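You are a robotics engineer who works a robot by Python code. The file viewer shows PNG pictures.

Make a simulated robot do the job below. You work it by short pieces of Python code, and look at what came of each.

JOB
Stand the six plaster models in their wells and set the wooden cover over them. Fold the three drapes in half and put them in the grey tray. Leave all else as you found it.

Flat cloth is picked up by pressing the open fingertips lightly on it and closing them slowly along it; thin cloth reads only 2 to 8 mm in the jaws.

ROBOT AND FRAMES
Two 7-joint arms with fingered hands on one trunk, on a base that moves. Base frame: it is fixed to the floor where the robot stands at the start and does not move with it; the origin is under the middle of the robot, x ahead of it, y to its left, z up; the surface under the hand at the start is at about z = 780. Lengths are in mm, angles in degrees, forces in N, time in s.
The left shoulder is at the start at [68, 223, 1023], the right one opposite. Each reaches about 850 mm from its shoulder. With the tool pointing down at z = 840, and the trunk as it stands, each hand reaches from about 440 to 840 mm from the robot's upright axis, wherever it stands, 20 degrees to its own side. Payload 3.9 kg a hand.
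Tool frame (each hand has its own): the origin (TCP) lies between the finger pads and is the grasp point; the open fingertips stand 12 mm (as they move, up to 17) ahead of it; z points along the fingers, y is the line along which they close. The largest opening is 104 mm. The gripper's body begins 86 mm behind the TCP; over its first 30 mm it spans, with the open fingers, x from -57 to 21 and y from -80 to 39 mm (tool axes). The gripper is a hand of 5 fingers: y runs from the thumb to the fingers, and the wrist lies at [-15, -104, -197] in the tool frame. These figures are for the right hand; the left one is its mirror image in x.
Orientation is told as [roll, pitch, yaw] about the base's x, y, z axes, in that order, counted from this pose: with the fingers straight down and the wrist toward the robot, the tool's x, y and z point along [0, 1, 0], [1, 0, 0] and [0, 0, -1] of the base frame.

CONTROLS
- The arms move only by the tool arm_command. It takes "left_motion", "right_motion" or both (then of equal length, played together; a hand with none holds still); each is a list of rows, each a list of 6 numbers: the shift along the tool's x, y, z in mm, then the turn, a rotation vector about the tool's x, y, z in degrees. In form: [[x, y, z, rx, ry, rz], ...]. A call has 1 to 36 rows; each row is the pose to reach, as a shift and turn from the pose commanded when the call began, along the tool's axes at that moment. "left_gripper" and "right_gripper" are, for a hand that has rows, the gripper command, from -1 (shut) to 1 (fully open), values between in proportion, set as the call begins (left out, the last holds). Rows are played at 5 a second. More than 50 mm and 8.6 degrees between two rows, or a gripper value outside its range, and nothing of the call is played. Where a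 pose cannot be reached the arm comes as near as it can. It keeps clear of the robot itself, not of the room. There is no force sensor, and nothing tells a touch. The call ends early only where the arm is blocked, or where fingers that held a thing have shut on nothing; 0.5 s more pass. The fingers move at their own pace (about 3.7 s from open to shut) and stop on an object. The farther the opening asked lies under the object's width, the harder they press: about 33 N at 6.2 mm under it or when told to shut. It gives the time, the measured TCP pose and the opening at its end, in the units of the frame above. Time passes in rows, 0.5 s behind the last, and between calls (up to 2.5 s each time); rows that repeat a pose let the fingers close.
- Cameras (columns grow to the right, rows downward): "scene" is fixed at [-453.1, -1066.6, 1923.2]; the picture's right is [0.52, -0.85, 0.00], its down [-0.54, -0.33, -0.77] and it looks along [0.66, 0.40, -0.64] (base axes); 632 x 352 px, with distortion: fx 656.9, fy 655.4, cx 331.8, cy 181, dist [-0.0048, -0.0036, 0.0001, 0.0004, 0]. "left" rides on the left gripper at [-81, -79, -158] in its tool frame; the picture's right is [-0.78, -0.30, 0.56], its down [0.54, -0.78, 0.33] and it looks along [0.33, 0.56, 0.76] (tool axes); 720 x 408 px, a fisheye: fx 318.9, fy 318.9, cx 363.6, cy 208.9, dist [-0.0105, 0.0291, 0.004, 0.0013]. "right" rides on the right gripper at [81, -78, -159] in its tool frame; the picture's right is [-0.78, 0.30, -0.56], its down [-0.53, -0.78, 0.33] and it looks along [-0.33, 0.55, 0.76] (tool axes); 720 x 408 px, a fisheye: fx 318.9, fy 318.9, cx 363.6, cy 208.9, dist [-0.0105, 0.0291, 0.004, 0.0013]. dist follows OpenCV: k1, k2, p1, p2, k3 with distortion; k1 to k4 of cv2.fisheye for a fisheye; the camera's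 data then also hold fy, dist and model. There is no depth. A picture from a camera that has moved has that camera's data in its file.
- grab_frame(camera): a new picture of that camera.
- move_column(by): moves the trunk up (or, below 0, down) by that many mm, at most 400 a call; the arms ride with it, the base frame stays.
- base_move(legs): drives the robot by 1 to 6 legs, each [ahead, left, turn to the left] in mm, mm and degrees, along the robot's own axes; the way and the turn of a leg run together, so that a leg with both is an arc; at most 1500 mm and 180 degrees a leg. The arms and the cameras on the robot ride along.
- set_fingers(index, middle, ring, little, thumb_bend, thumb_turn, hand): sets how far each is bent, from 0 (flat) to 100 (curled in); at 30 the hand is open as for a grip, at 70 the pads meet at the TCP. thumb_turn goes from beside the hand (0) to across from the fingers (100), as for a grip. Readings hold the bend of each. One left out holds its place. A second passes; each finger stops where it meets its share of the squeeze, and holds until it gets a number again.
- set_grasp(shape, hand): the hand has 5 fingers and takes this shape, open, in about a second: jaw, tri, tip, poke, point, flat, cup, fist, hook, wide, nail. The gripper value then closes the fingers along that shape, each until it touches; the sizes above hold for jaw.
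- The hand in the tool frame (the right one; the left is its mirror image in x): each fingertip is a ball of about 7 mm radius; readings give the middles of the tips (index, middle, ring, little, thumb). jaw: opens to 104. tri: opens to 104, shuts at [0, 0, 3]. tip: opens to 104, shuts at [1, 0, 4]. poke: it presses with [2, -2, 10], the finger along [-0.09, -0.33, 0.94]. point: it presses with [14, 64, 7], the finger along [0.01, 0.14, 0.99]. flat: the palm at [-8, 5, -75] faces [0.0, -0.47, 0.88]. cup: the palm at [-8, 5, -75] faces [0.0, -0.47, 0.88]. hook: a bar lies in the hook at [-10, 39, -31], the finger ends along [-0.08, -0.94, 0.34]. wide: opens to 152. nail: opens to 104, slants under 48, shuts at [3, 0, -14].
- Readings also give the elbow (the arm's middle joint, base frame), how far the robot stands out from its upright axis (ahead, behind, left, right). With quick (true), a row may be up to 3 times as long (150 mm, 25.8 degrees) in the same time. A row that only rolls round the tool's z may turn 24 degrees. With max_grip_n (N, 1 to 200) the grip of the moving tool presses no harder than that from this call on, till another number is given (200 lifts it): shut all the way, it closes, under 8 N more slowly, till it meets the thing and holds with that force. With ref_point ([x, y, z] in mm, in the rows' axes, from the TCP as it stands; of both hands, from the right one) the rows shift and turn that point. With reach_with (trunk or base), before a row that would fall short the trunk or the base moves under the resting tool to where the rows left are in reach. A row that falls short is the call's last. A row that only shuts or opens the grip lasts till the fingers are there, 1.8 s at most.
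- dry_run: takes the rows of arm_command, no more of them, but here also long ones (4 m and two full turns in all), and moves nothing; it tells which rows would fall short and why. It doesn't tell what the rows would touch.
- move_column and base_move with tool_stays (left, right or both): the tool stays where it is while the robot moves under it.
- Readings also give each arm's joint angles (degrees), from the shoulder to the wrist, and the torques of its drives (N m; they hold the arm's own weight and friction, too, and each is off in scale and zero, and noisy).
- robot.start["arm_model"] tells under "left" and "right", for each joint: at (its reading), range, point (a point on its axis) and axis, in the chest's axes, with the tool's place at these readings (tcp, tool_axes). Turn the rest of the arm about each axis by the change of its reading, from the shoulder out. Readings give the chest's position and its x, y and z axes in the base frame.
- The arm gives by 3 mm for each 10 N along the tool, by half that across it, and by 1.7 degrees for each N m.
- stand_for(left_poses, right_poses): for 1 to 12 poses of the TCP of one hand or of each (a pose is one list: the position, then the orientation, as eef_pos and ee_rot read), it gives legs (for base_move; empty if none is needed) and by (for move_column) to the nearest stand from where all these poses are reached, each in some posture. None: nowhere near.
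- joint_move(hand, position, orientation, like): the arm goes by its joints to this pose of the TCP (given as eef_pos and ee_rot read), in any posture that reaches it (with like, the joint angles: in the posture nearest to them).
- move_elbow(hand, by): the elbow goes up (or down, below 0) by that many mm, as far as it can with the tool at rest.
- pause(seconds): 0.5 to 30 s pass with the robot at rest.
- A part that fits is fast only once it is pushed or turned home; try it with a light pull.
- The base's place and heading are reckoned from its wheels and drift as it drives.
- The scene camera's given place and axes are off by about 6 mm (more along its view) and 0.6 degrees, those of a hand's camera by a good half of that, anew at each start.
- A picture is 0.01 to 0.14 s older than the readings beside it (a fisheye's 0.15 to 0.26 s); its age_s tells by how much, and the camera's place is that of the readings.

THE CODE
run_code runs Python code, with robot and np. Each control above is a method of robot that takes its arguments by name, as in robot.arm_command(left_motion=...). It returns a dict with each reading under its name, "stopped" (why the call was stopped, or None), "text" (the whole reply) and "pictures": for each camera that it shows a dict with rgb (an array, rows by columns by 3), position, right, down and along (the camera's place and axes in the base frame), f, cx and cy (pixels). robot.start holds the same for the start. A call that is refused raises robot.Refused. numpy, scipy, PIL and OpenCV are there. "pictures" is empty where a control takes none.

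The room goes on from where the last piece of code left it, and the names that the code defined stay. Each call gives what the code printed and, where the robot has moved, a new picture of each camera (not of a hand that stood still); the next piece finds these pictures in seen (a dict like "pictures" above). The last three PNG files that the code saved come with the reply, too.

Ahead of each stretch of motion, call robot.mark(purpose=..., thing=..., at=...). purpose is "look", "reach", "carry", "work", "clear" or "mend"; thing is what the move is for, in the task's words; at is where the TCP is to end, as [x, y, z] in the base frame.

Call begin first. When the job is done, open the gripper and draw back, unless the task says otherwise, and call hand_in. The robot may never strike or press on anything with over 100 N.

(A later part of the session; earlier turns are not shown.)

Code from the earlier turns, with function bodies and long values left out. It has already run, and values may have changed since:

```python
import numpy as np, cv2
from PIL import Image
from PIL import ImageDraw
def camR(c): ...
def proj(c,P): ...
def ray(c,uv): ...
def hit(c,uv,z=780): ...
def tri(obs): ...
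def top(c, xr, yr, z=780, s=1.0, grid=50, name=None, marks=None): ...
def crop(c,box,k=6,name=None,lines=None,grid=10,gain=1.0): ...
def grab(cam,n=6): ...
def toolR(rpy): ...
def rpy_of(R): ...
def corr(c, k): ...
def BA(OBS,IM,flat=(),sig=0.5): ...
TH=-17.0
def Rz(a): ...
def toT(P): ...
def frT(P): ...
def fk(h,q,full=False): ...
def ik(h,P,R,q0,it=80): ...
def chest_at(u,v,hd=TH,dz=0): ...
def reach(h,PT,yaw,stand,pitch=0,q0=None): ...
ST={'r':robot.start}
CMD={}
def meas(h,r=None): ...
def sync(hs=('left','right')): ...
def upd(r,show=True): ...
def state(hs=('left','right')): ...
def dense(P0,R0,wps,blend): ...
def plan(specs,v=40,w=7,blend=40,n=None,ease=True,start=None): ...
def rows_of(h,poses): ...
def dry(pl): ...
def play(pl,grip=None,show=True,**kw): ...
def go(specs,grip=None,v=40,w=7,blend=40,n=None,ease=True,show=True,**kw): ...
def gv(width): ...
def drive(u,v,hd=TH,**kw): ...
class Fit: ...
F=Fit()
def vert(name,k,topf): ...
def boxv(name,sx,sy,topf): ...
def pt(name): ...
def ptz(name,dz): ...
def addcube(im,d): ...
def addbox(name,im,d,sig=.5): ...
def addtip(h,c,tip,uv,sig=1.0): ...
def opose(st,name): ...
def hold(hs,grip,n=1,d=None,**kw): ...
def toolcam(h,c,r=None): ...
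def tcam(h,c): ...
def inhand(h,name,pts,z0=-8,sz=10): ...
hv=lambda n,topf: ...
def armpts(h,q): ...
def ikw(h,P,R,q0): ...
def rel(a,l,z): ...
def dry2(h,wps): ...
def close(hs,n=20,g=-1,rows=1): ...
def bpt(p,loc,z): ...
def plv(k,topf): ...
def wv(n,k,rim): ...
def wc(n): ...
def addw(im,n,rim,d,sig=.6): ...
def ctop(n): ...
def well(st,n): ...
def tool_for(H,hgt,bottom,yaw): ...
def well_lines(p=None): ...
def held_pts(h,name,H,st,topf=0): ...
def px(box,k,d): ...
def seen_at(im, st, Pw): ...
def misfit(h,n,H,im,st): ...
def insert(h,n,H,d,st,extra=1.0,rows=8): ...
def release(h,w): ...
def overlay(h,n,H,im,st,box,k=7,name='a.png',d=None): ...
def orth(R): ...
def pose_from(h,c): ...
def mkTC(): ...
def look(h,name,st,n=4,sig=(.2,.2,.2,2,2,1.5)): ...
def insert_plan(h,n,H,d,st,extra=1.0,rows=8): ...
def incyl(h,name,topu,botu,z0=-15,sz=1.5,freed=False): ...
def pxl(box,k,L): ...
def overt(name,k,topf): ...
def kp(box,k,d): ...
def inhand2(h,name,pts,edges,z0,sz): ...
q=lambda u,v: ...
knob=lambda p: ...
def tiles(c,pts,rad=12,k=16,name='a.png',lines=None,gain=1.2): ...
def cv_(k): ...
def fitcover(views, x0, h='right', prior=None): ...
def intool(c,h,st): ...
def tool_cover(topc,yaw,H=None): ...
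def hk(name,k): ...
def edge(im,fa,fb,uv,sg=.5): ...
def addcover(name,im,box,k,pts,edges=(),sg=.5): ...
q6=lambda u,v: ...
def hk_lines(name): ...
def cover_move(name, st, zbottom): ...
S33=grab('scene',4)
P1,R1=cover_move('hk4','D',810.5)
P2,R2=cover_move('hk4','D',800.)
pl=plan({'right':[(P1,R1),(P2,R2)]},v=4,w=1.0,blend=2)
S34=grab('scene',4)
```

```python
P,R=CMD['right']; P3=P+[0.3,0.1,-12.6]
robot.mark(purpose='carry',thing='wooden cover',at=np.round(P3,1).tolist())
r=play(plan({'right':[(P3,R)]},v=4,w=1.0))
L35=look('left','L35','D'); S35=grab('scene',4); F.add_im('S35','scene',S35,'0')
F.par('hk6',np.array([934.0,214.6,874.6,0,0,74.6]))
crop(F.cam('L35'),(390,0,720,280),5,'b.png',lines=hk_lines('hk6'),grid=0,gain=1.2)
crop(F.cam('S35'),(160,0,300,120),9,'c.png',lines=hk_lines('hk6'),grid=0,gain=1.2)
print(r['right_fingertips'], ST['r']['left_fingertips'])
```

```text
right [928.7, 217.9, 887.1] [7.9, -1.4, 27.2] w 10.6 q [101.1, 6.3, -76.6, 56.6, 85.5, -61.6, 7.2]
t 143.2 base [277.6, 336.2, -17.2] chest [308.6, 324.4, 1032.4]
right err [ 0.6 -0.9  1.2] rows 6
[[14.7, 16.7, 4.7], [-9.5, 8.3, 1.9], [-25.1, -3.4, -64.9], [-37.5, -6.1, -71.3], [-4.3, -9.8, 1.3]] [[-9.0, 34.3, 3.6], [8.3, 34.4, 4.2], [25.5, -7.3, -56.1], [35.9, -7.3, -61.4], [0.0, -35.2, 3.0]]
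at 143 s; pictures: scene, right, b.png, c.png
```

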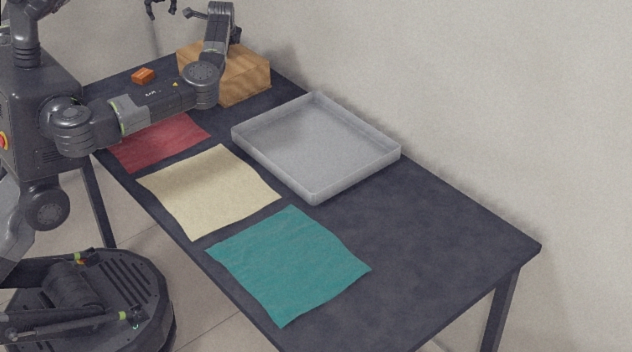

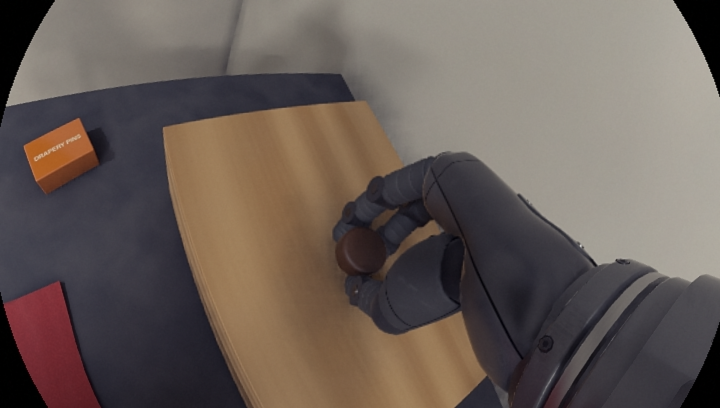

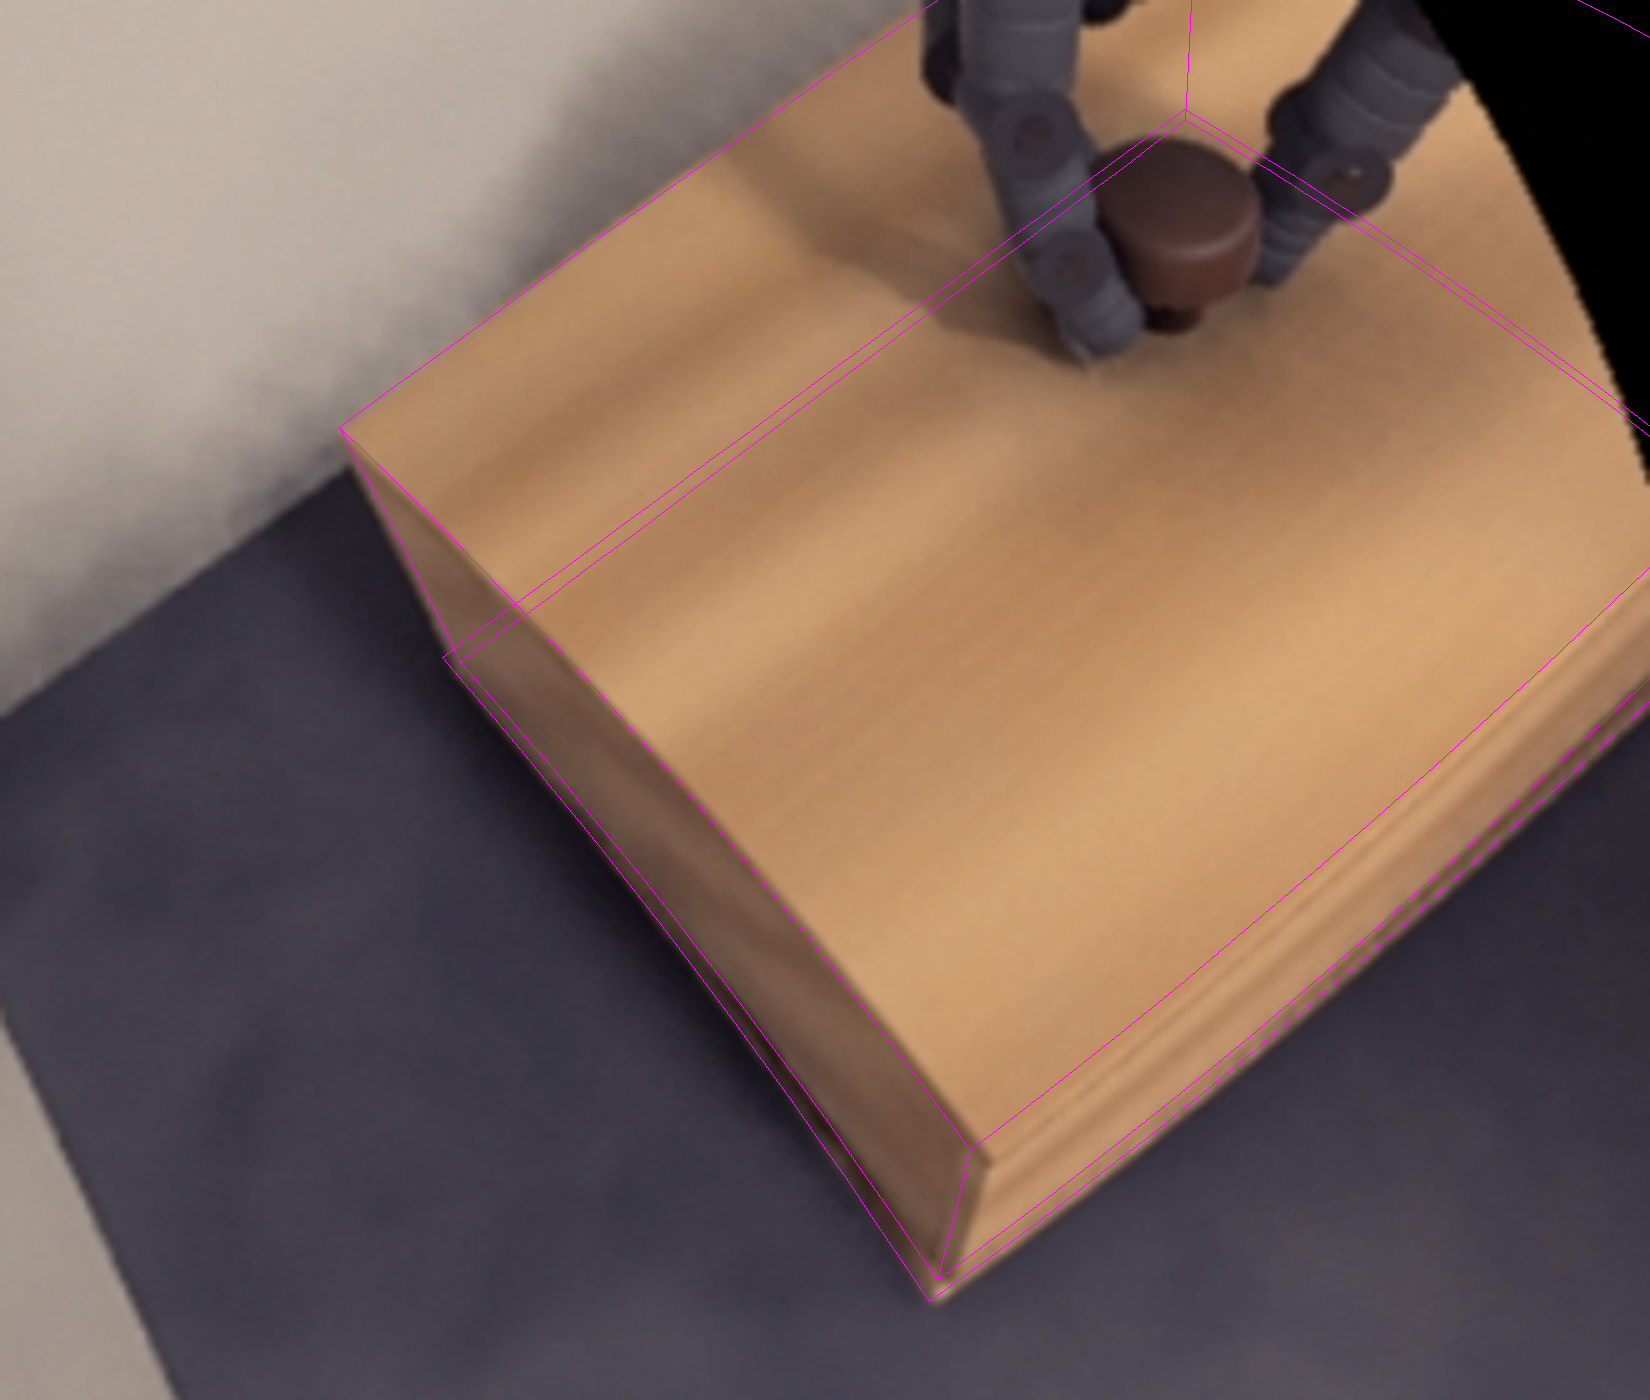

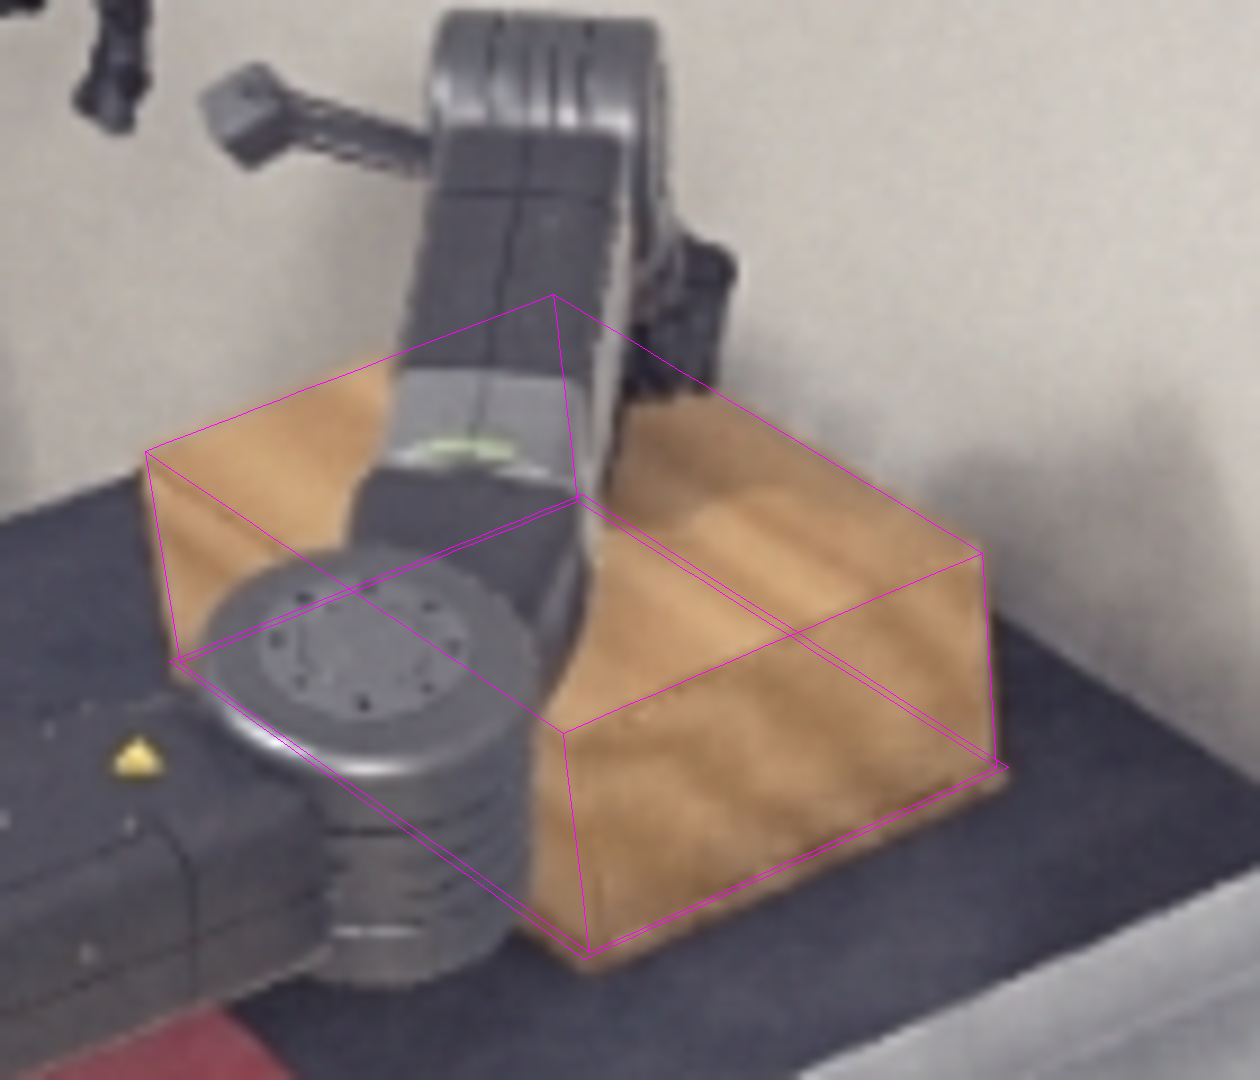

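```python
robot.mark(purpose='clear',thing='wooden cover',at=np.round(CMD['right'][0],1).tolist())
r=release('right',56); print(r['right_fingertips'])
S36=grab('scene',6); F.add_im('S36','scene',S36,'0')
def topT(c,ur,vr,z,s=2,grid=50,name=None,marks=None,gain=1.0):
    # top view in the table frame: u up, v to the left
    us=np.arange(ur[1],ur[0],-1/s); vs=np.arange(vr[1],vr[0],-1/s); U,V=np.meshgrid(us,vs,indexing='ij')
    Pw=np.stack([U.ravel(),V.ravel(),np.full(U.size,z)],1)@Rz(TH).T
    uv=proj(c,Pw).astype(np.float32); a=cv2.remap(np.clip(c['rgb'].astype(float)*gain,0,255).astype(np.uint8),uv[:,0].reshape(U.shape),uv[:,1].reshape(U.shape),cv2.INTER_CUBIC)
    im=Image.fromarray(a); d=ImageDraw.Draw(im,'RGBA')
    if grid:
        for u in range(-(-int(ur[0])//grid)*grid,int(ur[1]),grid):
            y=(ur[1]-u)*s; d.line([(0,y),(im.width,y)],fill=(255,255,0,60)); d.text((1,y),str(u),fill=(255,255,0,255))
        for v in range(-(-int(vr[0])//grid)*grid,int(vr[1]),grid):
            x=(vr[1]-v)*s; d.line([(x,0),(x,im.height)],fill=(255,255,0,60)); d.text((x+1,1),str(v),fill=(255,255,0,255))
    for m in marks or []:
        x,y=(vr[1]-m[1])*s,(ur[1]-m[0])*s; d.ellipse([x-4,y-4,x+4,y+4],outline=(255,0,255,255))
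    if name: im.save(name)
    return im
import cv2
topT(F.cam('S36'),(320,1020),(-480,260),782,2,name='a.png',gain=1.2)
topT(F.cam('S36'),(620,1020),(-230,260),820,3,name='b.png',gain=1.2)
crop(F.cam('S36'),(220,80,410,215),8,'c.png',grid=0,gain=1.2)
print(list(F.im))
```

```text
right [927.5, 220.9, 888.6] [8.2, -2.1, 27.6] w 65.4 q [100.9, 6.5, -76.4, 57.3, 85.5, -61.1, 7.2]
t 145.0 base [277.6, 336.3, -17.2] chest [307.8, 324.9, 1032.4]
[[9.0, 34.7, 3.5], [-8.8, 37.2, 4.4], [-24.2, -7.2, -56.2], [-37.1, -8.1, -61.5], [1.7, -46.9, 2.1]]
['S0', 'L0', 'R0', 'L1', 'R1', 'L2', 'R2', 'R3', 'L3', 'L4', 'L6', 'R6', 'L7', 'L8', 'R9', 'L9', 'R10', 'R11', 'L12', 'R12', 'L13', 'R13', 'R14', 'L15', 'R15', 'L16', 'R16', 'L17', 'L18', 'R18', 'R19', 'L20', 'R20', 'L21', 'L22', 'R22', 'R23', 'L24', 'R25', 'L25', 'R26', 'R27', 'R28', 'L28', 'S28', 'R29', 'L29', 'R30', 'L30', 'S30', 'R31', 'L31', 'S31', 'R32', 'L32', 'S32', 'R33', 'L33', 'S33', 'R34', 'L34', 'S34', 'L35', 'S35', 'S36']
at 145 s; pictures: scene, right, a.png, b.png, c.png
```

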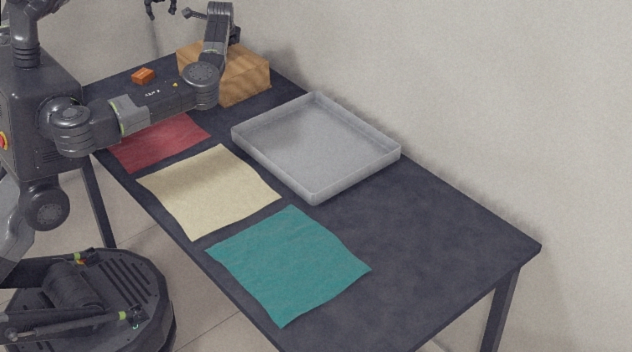

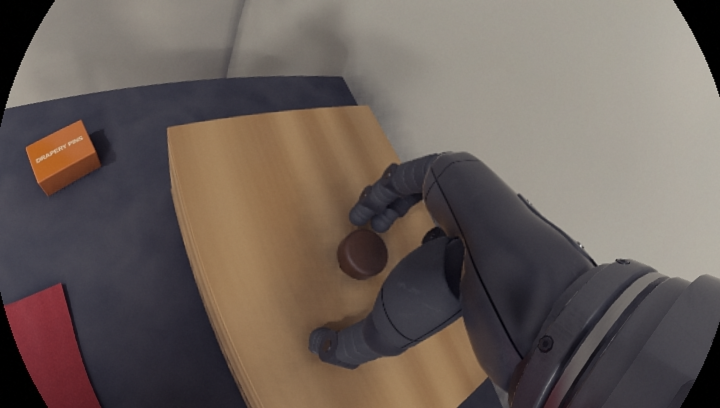

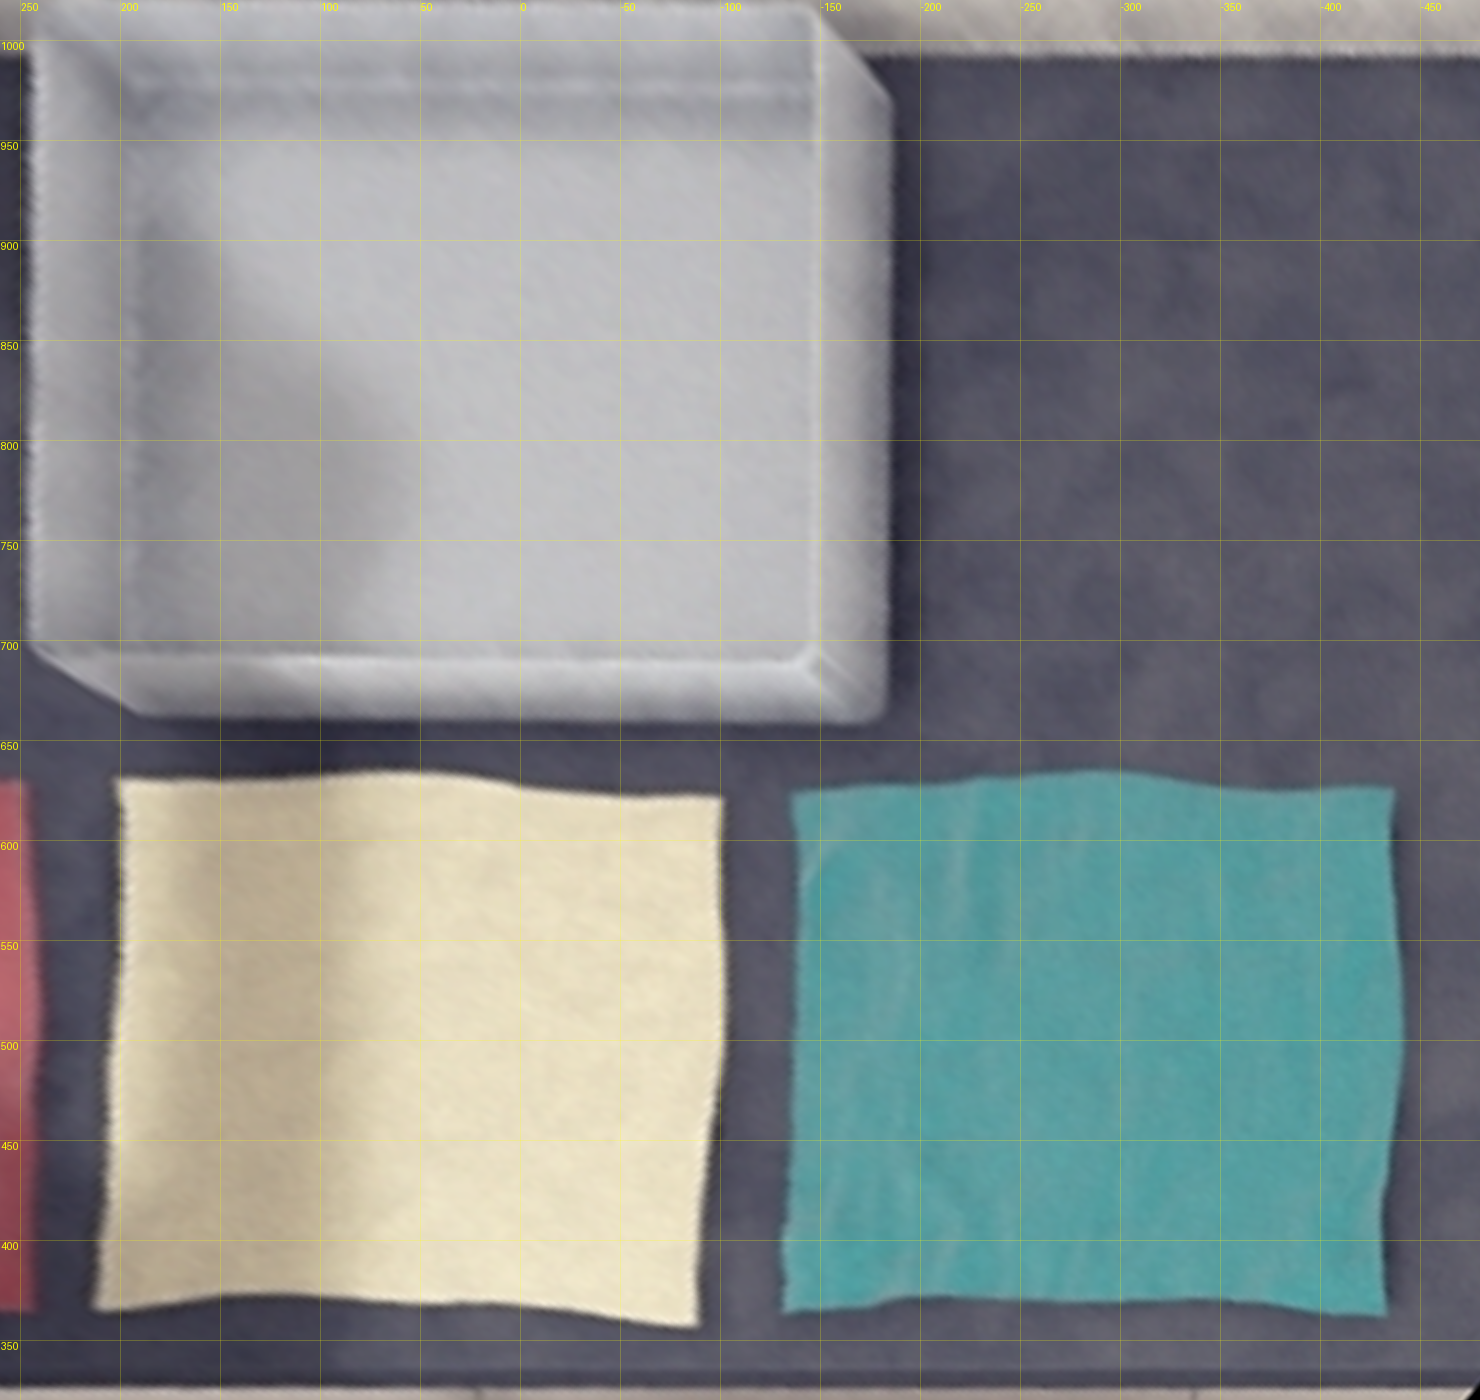

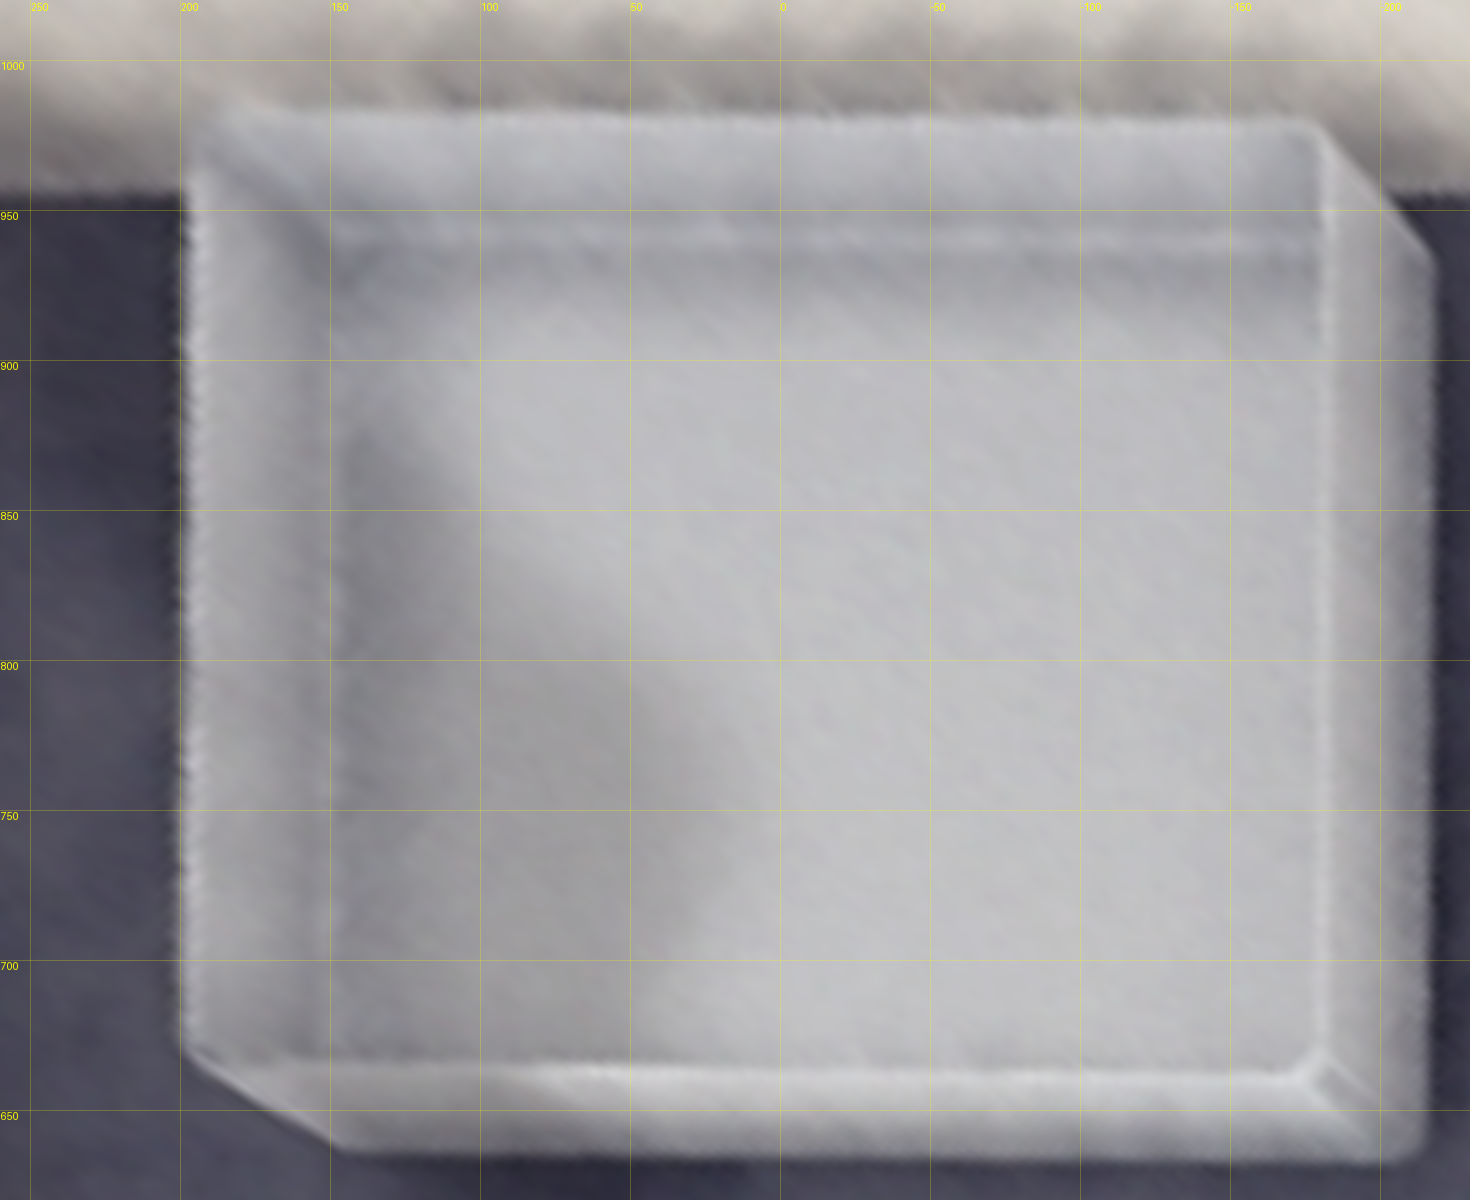

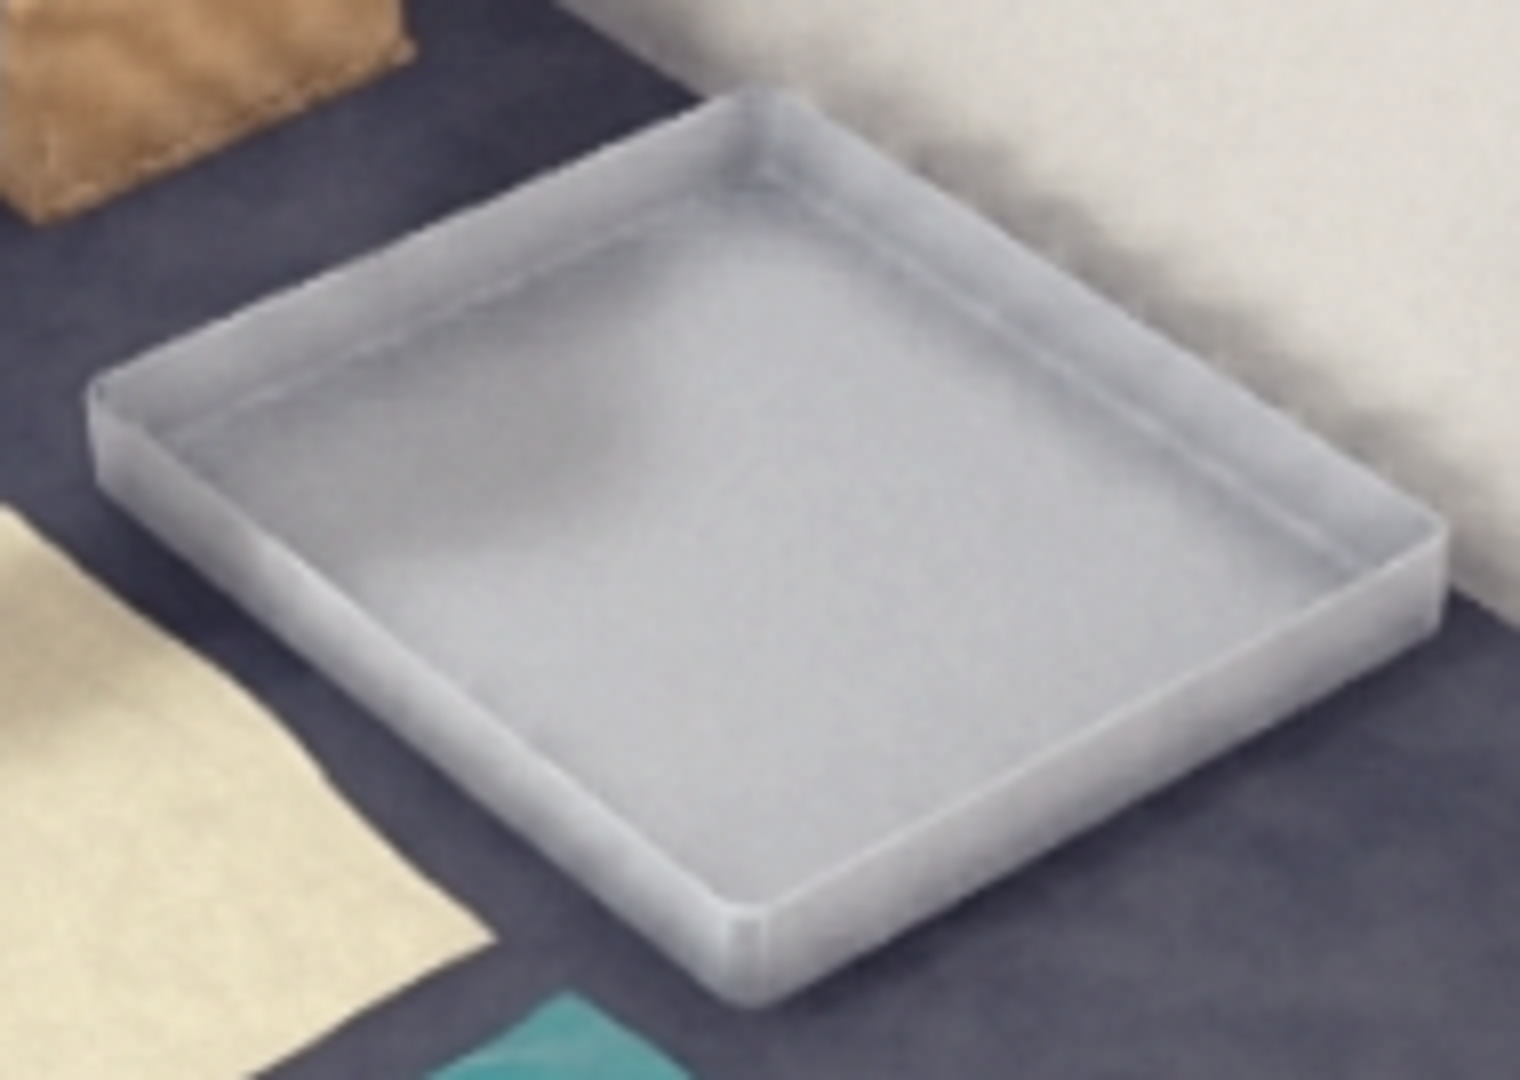

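```python
R36=look('right','R36','D')
ims=[topT(F.cam(n),(320,680),(200,600),782,2,gain=1.2) for n in ('S0','S36','R36','R28','L28','R27')]
W=Image.new('RGB',(800*3,720*2))
for i,im in enumerate(ims): W.paste(im,(800*(i%3),720*(i//3)))
W.resize((1800,1080)).save('a.png')
state() if callable(state) else None
```

```text
left [948.7, 481.9, 944.3] [-0.3, -0.1, -17.7] w 54.3 q [111.4, 61.4, -82.0, 94.3, 76.0, -74.7, 33.4]
right [927.5, 221.05, 888.65] [8.19, -2.16, 27.63] w 65.4 q [100.9, 6.5, -76.4, 57.3, 85.5, -61.1, 7.2]
t 145.0 base [277.6, 336.3, -17.2] chest [307.8, 324.9, 1032.4]
at 145 s; pictures: a.png
```

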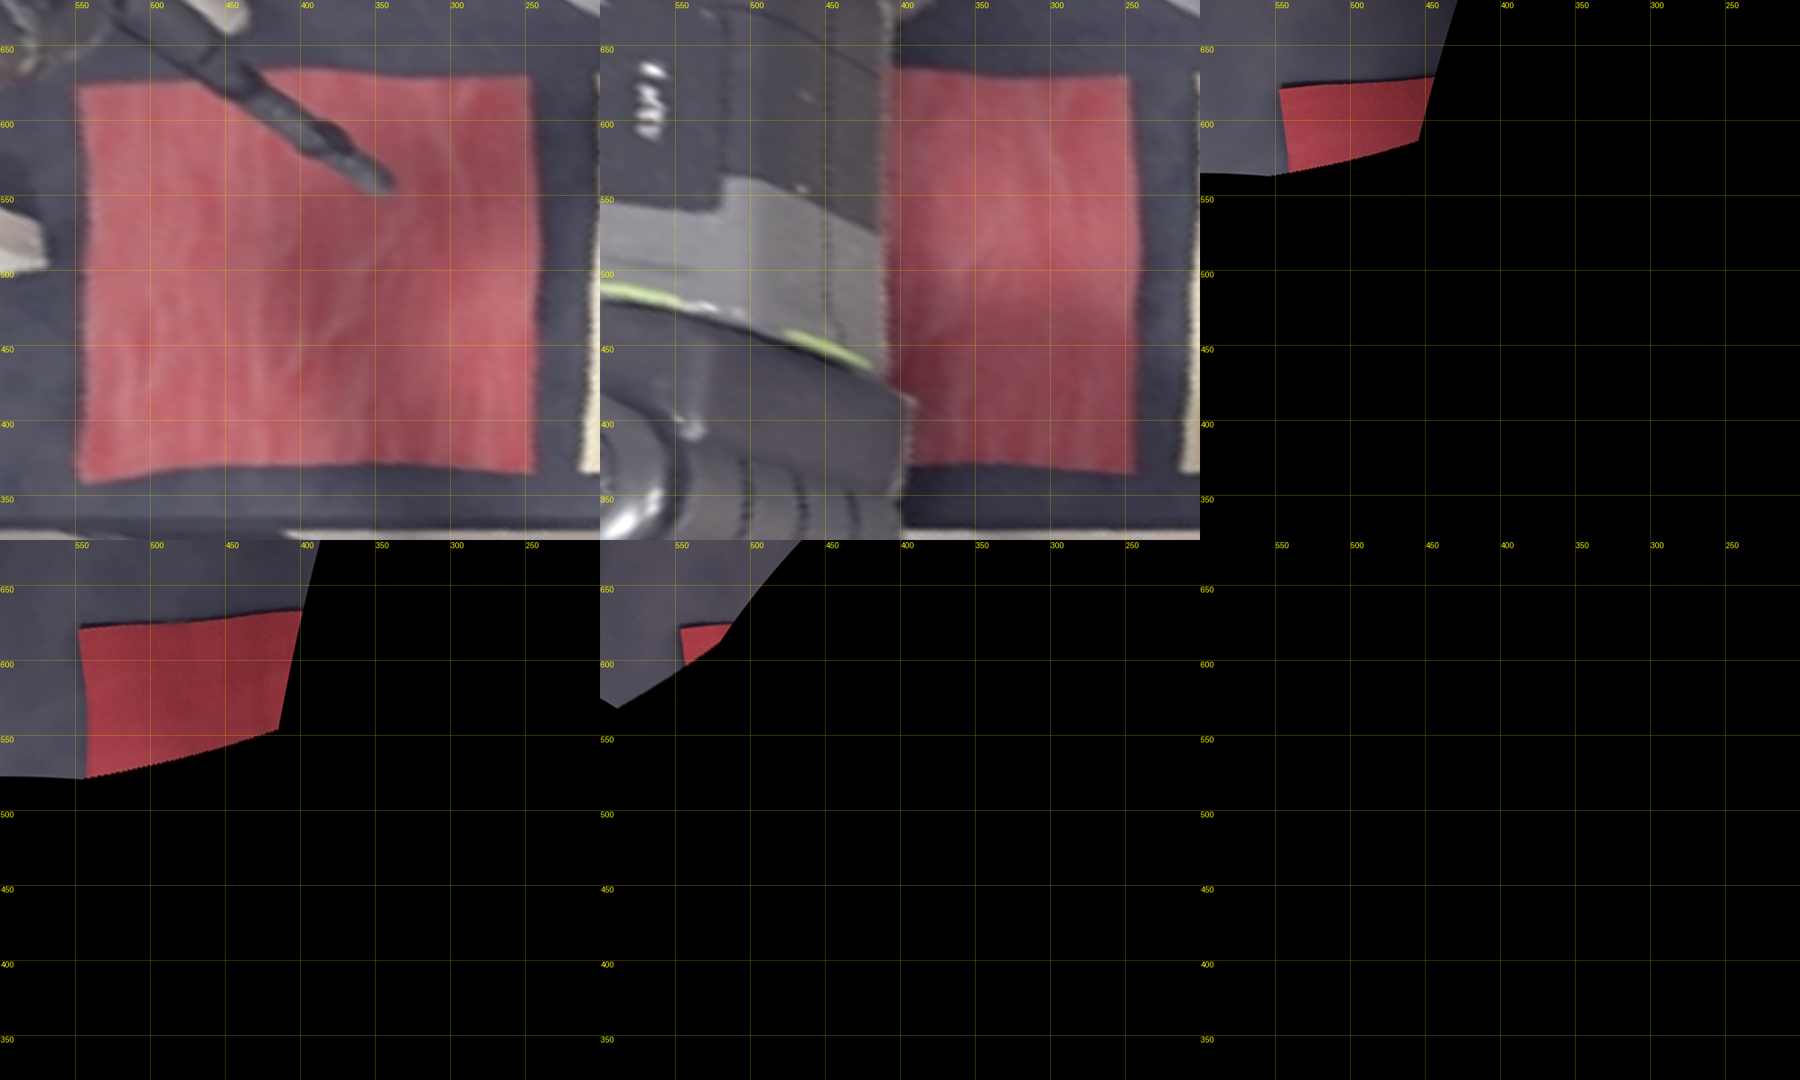

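```python
sync()
hd=ST['r']['robot x, y, heading'][2]
Pr,Rr=CMD['right']; Pl,Rl=CMD['left']
spec={'right':[(Pr+[0,0,52],Rr),(rel(560,-60,940),[0,-1,hd+12]),(rel(490,-125,890),[0,-1,hd])],
      'left':[(Pl+[0,0,0.1],Rl),(rel(540,230,935),[0,-1,hd]),(rel(490,125,890),[0,-1,hd])]}
pl=plan(spec,v=32,w=6,blend=25); print(len(pl['right'])); print(dry(pl))
for a,b in zip(pl['left'],pl['right']): print(toT(a[0]).round(),toT(b[0]).round(),np.round(rpy_of(b[1])), round(np.linalg.norm(a[0]-b[0])))
for h,s in (('left',1),('right',-1)):
    for PT,pit,st in [((495,394+s*125,791),-1,(5,394)),((515,394+s*125,965),-10,(5,394)),((945,7+s*125,950),-25,(170,7)),((945,7+s*125,890),-25,(170,7)),((840,7+s*125,800),-25,(170,7)),((710,7+s*125,800),-20,(170,7)),((945,7+s*125,950),-25,(120,7))]:
        q,e=reach(h,PT,0,st,pit); print(h,PT,pit,st,np.round(q),round(e,1))
```

```text
13
every row is in reach
left fingertips at the last pose, as now bent (base frame): [[813.0, 292.0, 886.0], [818.0, 308.0, 886.0], [783.0, 337.0, 944.0], [785.0, 348.0, 951.0], [750.0, 321.0, 886.0]]
right fingertips at the last pose, as now bent (base frame): [[745.0, 69.0, 884.0], [742.0, 51.0, 885.0], [694.0, 50.0, 944.0], [689.0, 39.0, 950.0], [665.0, 87.0, 885.0]]
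[761. 729. 944.] [822. 483. 904.] [ 8. -2. 28.] 257
[751. 710. 942.] [819. 478. 933.] [ 8. -2. 28.] 242
[741. 691. 940.] [810. 464. 940.] [ 7. -2. 24.] 237
[731. 672. 939.] [796. 444. 940.] [ 6. -1. 19.] 238
[720. 654. 937.] [780. 420. 940.] [ 5. -1. 13.] 241
[710. 635. 934.] [764. 396. 940.] [ 3. -1.  8.] 245
[701. 616. 929.] [748. 372. 940.] [ 2. -1.  2.] 249
[692. 598. 921.] [734. 352. 939.] [ 0. -1. -3.] 251
[684. 580. 913.] [716. 331. 932.] [ 0. -1. -7.] 252
[675. 562. 906.] [697. 313. 918.] [  0.  -1. -10.] 251
[666. 544. 898.] [677. 294. 904.] [  0.  -1. -14.] 250
[660. 531. 892.] [663. 282. 894.] [  0.  -1. -16.] 250
[658. 526. 890.] [657. 276. 890.] [  0.  -1. -17.] 250
left (495, 519, 791) -1 (5, 394) [102.  44. -98. 126.  47. -80.  88.] 0.1
left (515, 519, 965) -10 (5, 394) [118.  44. -85. 123.  63. -89.  79.] 0.0
left (945, 132, 950) -25 (170, 7) [109.  25. -91.  71.  44. -55.  62.] 0.2
left (945, 132, 890) -25 (170, 7) [104.  26. -94.  72.  38. -51.  68.] 0.0
left (840, 132, 800) -25 (170, 7) [  99.   36. -102.   99.   20.  -61.   90.] 0.0
left (710, 132, 800) -20 (170, 7) [ 102.   43. -106.  126.   22.  -78.   97.] 0.0
left (945, 132, 950) -25 (120, 7) [108.  17. -90.  51.  50. -47.  51.] 0.2
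right (495, 269, 791) -1 (5, 394) [-56. 143.  57. 125.  52. -66. 101.] 0.0
right (515, 269, 965) -10 (5, 394) [-28. 144.  56. 123.  74. -62.  90.] 0.1
right (945, -118, 950) -25 (170, 7) [ 92.  21. -61.  71.  29. -65.  46.] 0.0
right (945, -118, 890) -25 (170, 7) [ 86.  21. -61.  72.  24. -61.  49.] 0.1
right (840, -118, 800) -25 (170, 7) [ 68.  31. -60.  99.  10. -70.  60.] 0.1
right (710, -118, 800) -20 (170, 7) [-61. 144.  55. 126.  26. -72. 112.] 0.2
right (945, -118, 950) -25 (120, 7) [ 96.  13. -61.  51.  32. -55.  39.] 0.0
at 145 s; pictures: scene
```

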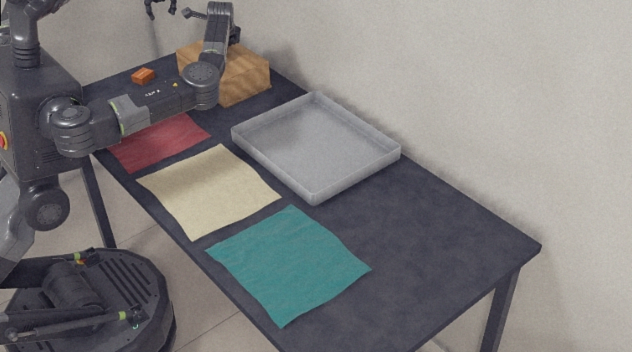

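```python
robot.mark(purpose='clear',thing='wooden cover',at=np.round(pl['right'][-1][0],1).tolist())
r=play(pl)
if not r['stopped']:
    robot.mark(purpose='reach',thing='red drape',at=np.round(frT([495,269,890]),1).tolist())
    r=drive(10,394); state()
    F.add_stand('E',ST['r']['robot x, y, heading'],(8,8,.6)) if 'stE' not in F.p else None
    L37=look('left','L37','E'); R37=look('right','R37','E'); S37=grab('scene',4); F.add_im('S37','scene',S37,'0')
    print(F.p['stD'],F.p['stE'])
```

```text
STOPPED: stopped in row 2 (right hand): the held thing left the tool; the commanded pose is now the measured one
right [924.0, 216.4, 925.6] [8.1, -1.9, 27.4] w 57.8 q [103.9, 6.4, -74.4, 56.4, 86.6, -64.9, 7.2]
left [928.3, 462.6, 943.1] [-0.2, -0.2, -17.6] w 54.3 q [111.3, 61.2, -81.7, 99.4, 74.5, -76.2, 38.6]
t 145.8 base [277.6, 336.2, -17.2] chest [307.2, 324.4, 1032.5]
right err [215.3 144.4  35.6] rows 13
left err [145.7 151.8  53.1] rows 13
time_s: 145.8
left_eef_pos: [928.3, 462.6, 943.1]
left_ee_rot: [-0.2, -0.2, -17.6]
left_width: 54.3
left_shape: tri
left_bend: [49.0, 49.0, 95.0, 96.0, 49.0, 100.0]
left_fingertips: [[-9.0, 34.3, 3.6], [8.3, 34.4, 4.2], [25.5, -7.3, -56.1], [35.9, -7.3, -61.4], [0.0, -35.2, 3.0]]
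left_joint angles: [111.3, 61.2, -81.7, 99.4, 74.5, -76.2, 38.6]
left_joint torques: [11.14, -1.46, 6.94, -0.59, -0.27, 0.53, 0.07]
left_elbow: [654.0, 740.0, 1057.0]
right_eef_pos: [924.0, 216.4, 925.6]
right_ee_rot: [8.1, -1.9, 27.4]
right_width: 57.8
right_shape: tri
right_bend: [46.0, 47.0, 96.0, 97.0, 52.0, 100.0]
right_fingertips: [[9.0, 37.0, 4.2], [-8.8, 37.2, 4.4], [-24.2, -7.2, -56.2], [-35.8, -8.1, -61.9], [0.2, -39.5, 2.8]]
right_joint angles: [103.9, 6.4, -74.4, 56.4, 86.6, -64.9, 7.2]
right_joint torques: [19.68, -0.08, 5.99, 0.7, 0.14, 0.74, 0.01]
right_elbow: [584.0, -13.0, 1044.0]
left joints allow a turn about the tool's z of: [110.0, -140.0]
right joints allow a turn about the tool's z of: [80.0, -30.0]
trunk travel left (down, up): [-153.0, 239.0]
robot x, y, heading: [277.6, 336.2, -17.2]
stands out: [720.0, 430.0, 570.0, 320.0]
chest position: [307.2, 324.4, 1032.5]
chest axes: [[0.9357, -0.288, -0.2036], [0.2939, 0.9558, -0.0012], [0.1949, -0.0587, 0.9791]]
stopped in row 2 (right hand): the held thing left the tool; the commanded pose is now the measured one
at 146 s; pictures: scene, right, left
```

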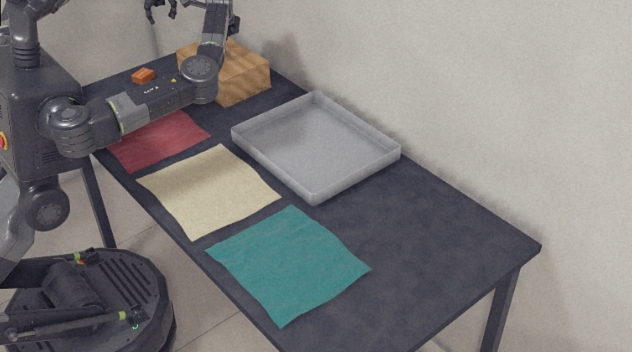

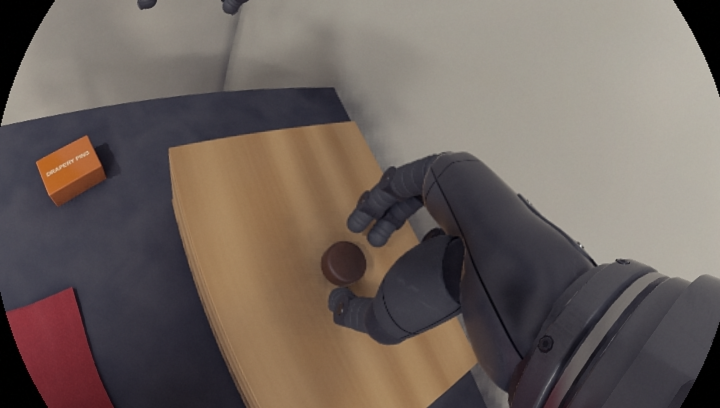

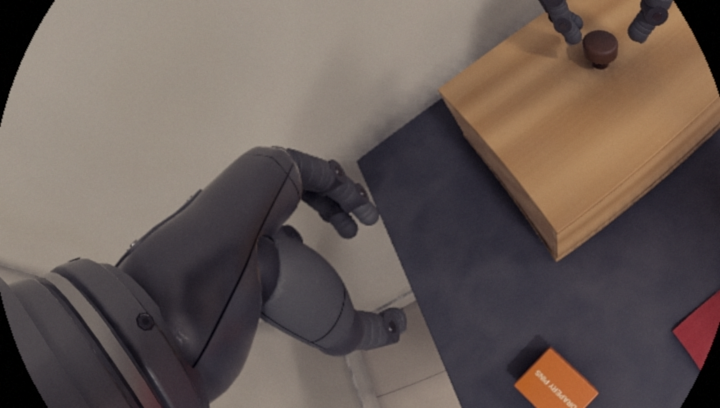

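```python
sync()
Pr,Rr=CMD['right']; Pl,Rl=CMD['left']
spec={'right':[(rel(560,-60,938),[0,-1,hd+12]),(rel(490,-125,890),[0,-1,hd])],
      'left':[(rel(540,230,935),[0,-1,hd]),(rel(490,125,890),[0,-1,hd])]}
pl=plan(spec,v=32,w=6,blend=25)
print([round(np.linalg.norm(a[0]-b[0])) for a,b in zip(pl['left'],pl['right'])])
robot.mark(purpose='reach',thing='red drape',at=np.round(frT([498,269,890]),1).tolist())
r=play(pl)
if not r['stopped']:
    r=drive(8,394); state()
    F.add_stand('E',ST['r']['robot x, y, heading'],(8,8,.6),F.p['stD'].copy())
    L37=look('left','L37','E'); R37=look('right','R37','E'); S37=grab('scene',4); F.add_im('S37','scene',S37,'0')
    print(F.p['stD'],F.p['stE'])
    ims=[topT(F.cam(n),(320,760),(190,610),782,2,gain=1.2) for n in ('L37','R37')]
    W=Image.new('RGB',(840*2,880)); [W.paste(im,(840*i,0)) for i,im in enumerate(ims)]; W.save('a.png')
```

```text
[247, 249, 250, 252, 253, 256, 254, 254, 252, 251, 250, 250]
right [710.5, 71.9, 889.6] [0.0, -1.1, -16.9] w 56.2 q [108.0, 43.1, -84.8, 124.5, 61.5, -89.1, 80.5]
left [783.7, 311.1, 888.8] [-0.1, -0.9, -17.2] w 54.3 q [108.0, 44.4, -84.8, 124.8, 61.9, -88.5, 79.7]
t 149.5 base [277.6, 336.2, -17.2] chest [306.8, 323.2, 1032.8]
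right err [ 1.8  0.  -0.4] rows 12
left err [ 1.1  0.4 -1.2] rows 12
left [626.7, 353.5, 890.0] [-0.2, -1.0, -16.9] w 54.3 q [108.0, 44.5, -84.8, 125.0, 61.9, -88.5, 79.8]
right [554.4, 114.4, 890.5] [0.1, -1.2, -16.6] w 56.2 q [108.1, 43.1, -84.8, 124.7, 61.5, -89.1, 80.6]
t 151.4 base [120.4, 371.7, -16.9] chest [150.1, 363.1, 1032.9]
base in table frame [  6.5 390.7   0. ]
left [626.7, 353.5, 890.0] [-0.2, -1.0, -16.9] w 54.3 q [108.0, 44.5, -84.8, 125.0, 61.9, -88.5, 79.8]
right [554.4, 114.4, 890.5] [0.1, -1.2, -16.6] w 56.2 q [108.1, 43.1, -84.8, 124.7, 61.5, -89.1, 80.6]
t 151.4 base [120.4, 371.7, -16.9] chest [150.1, 363.1, 1032.9]
[ 1.6 -5.1 -0.3] [ 1.6 -5.1 -0.3]
at 151 s; pictures: scene, right, left, a.png
```

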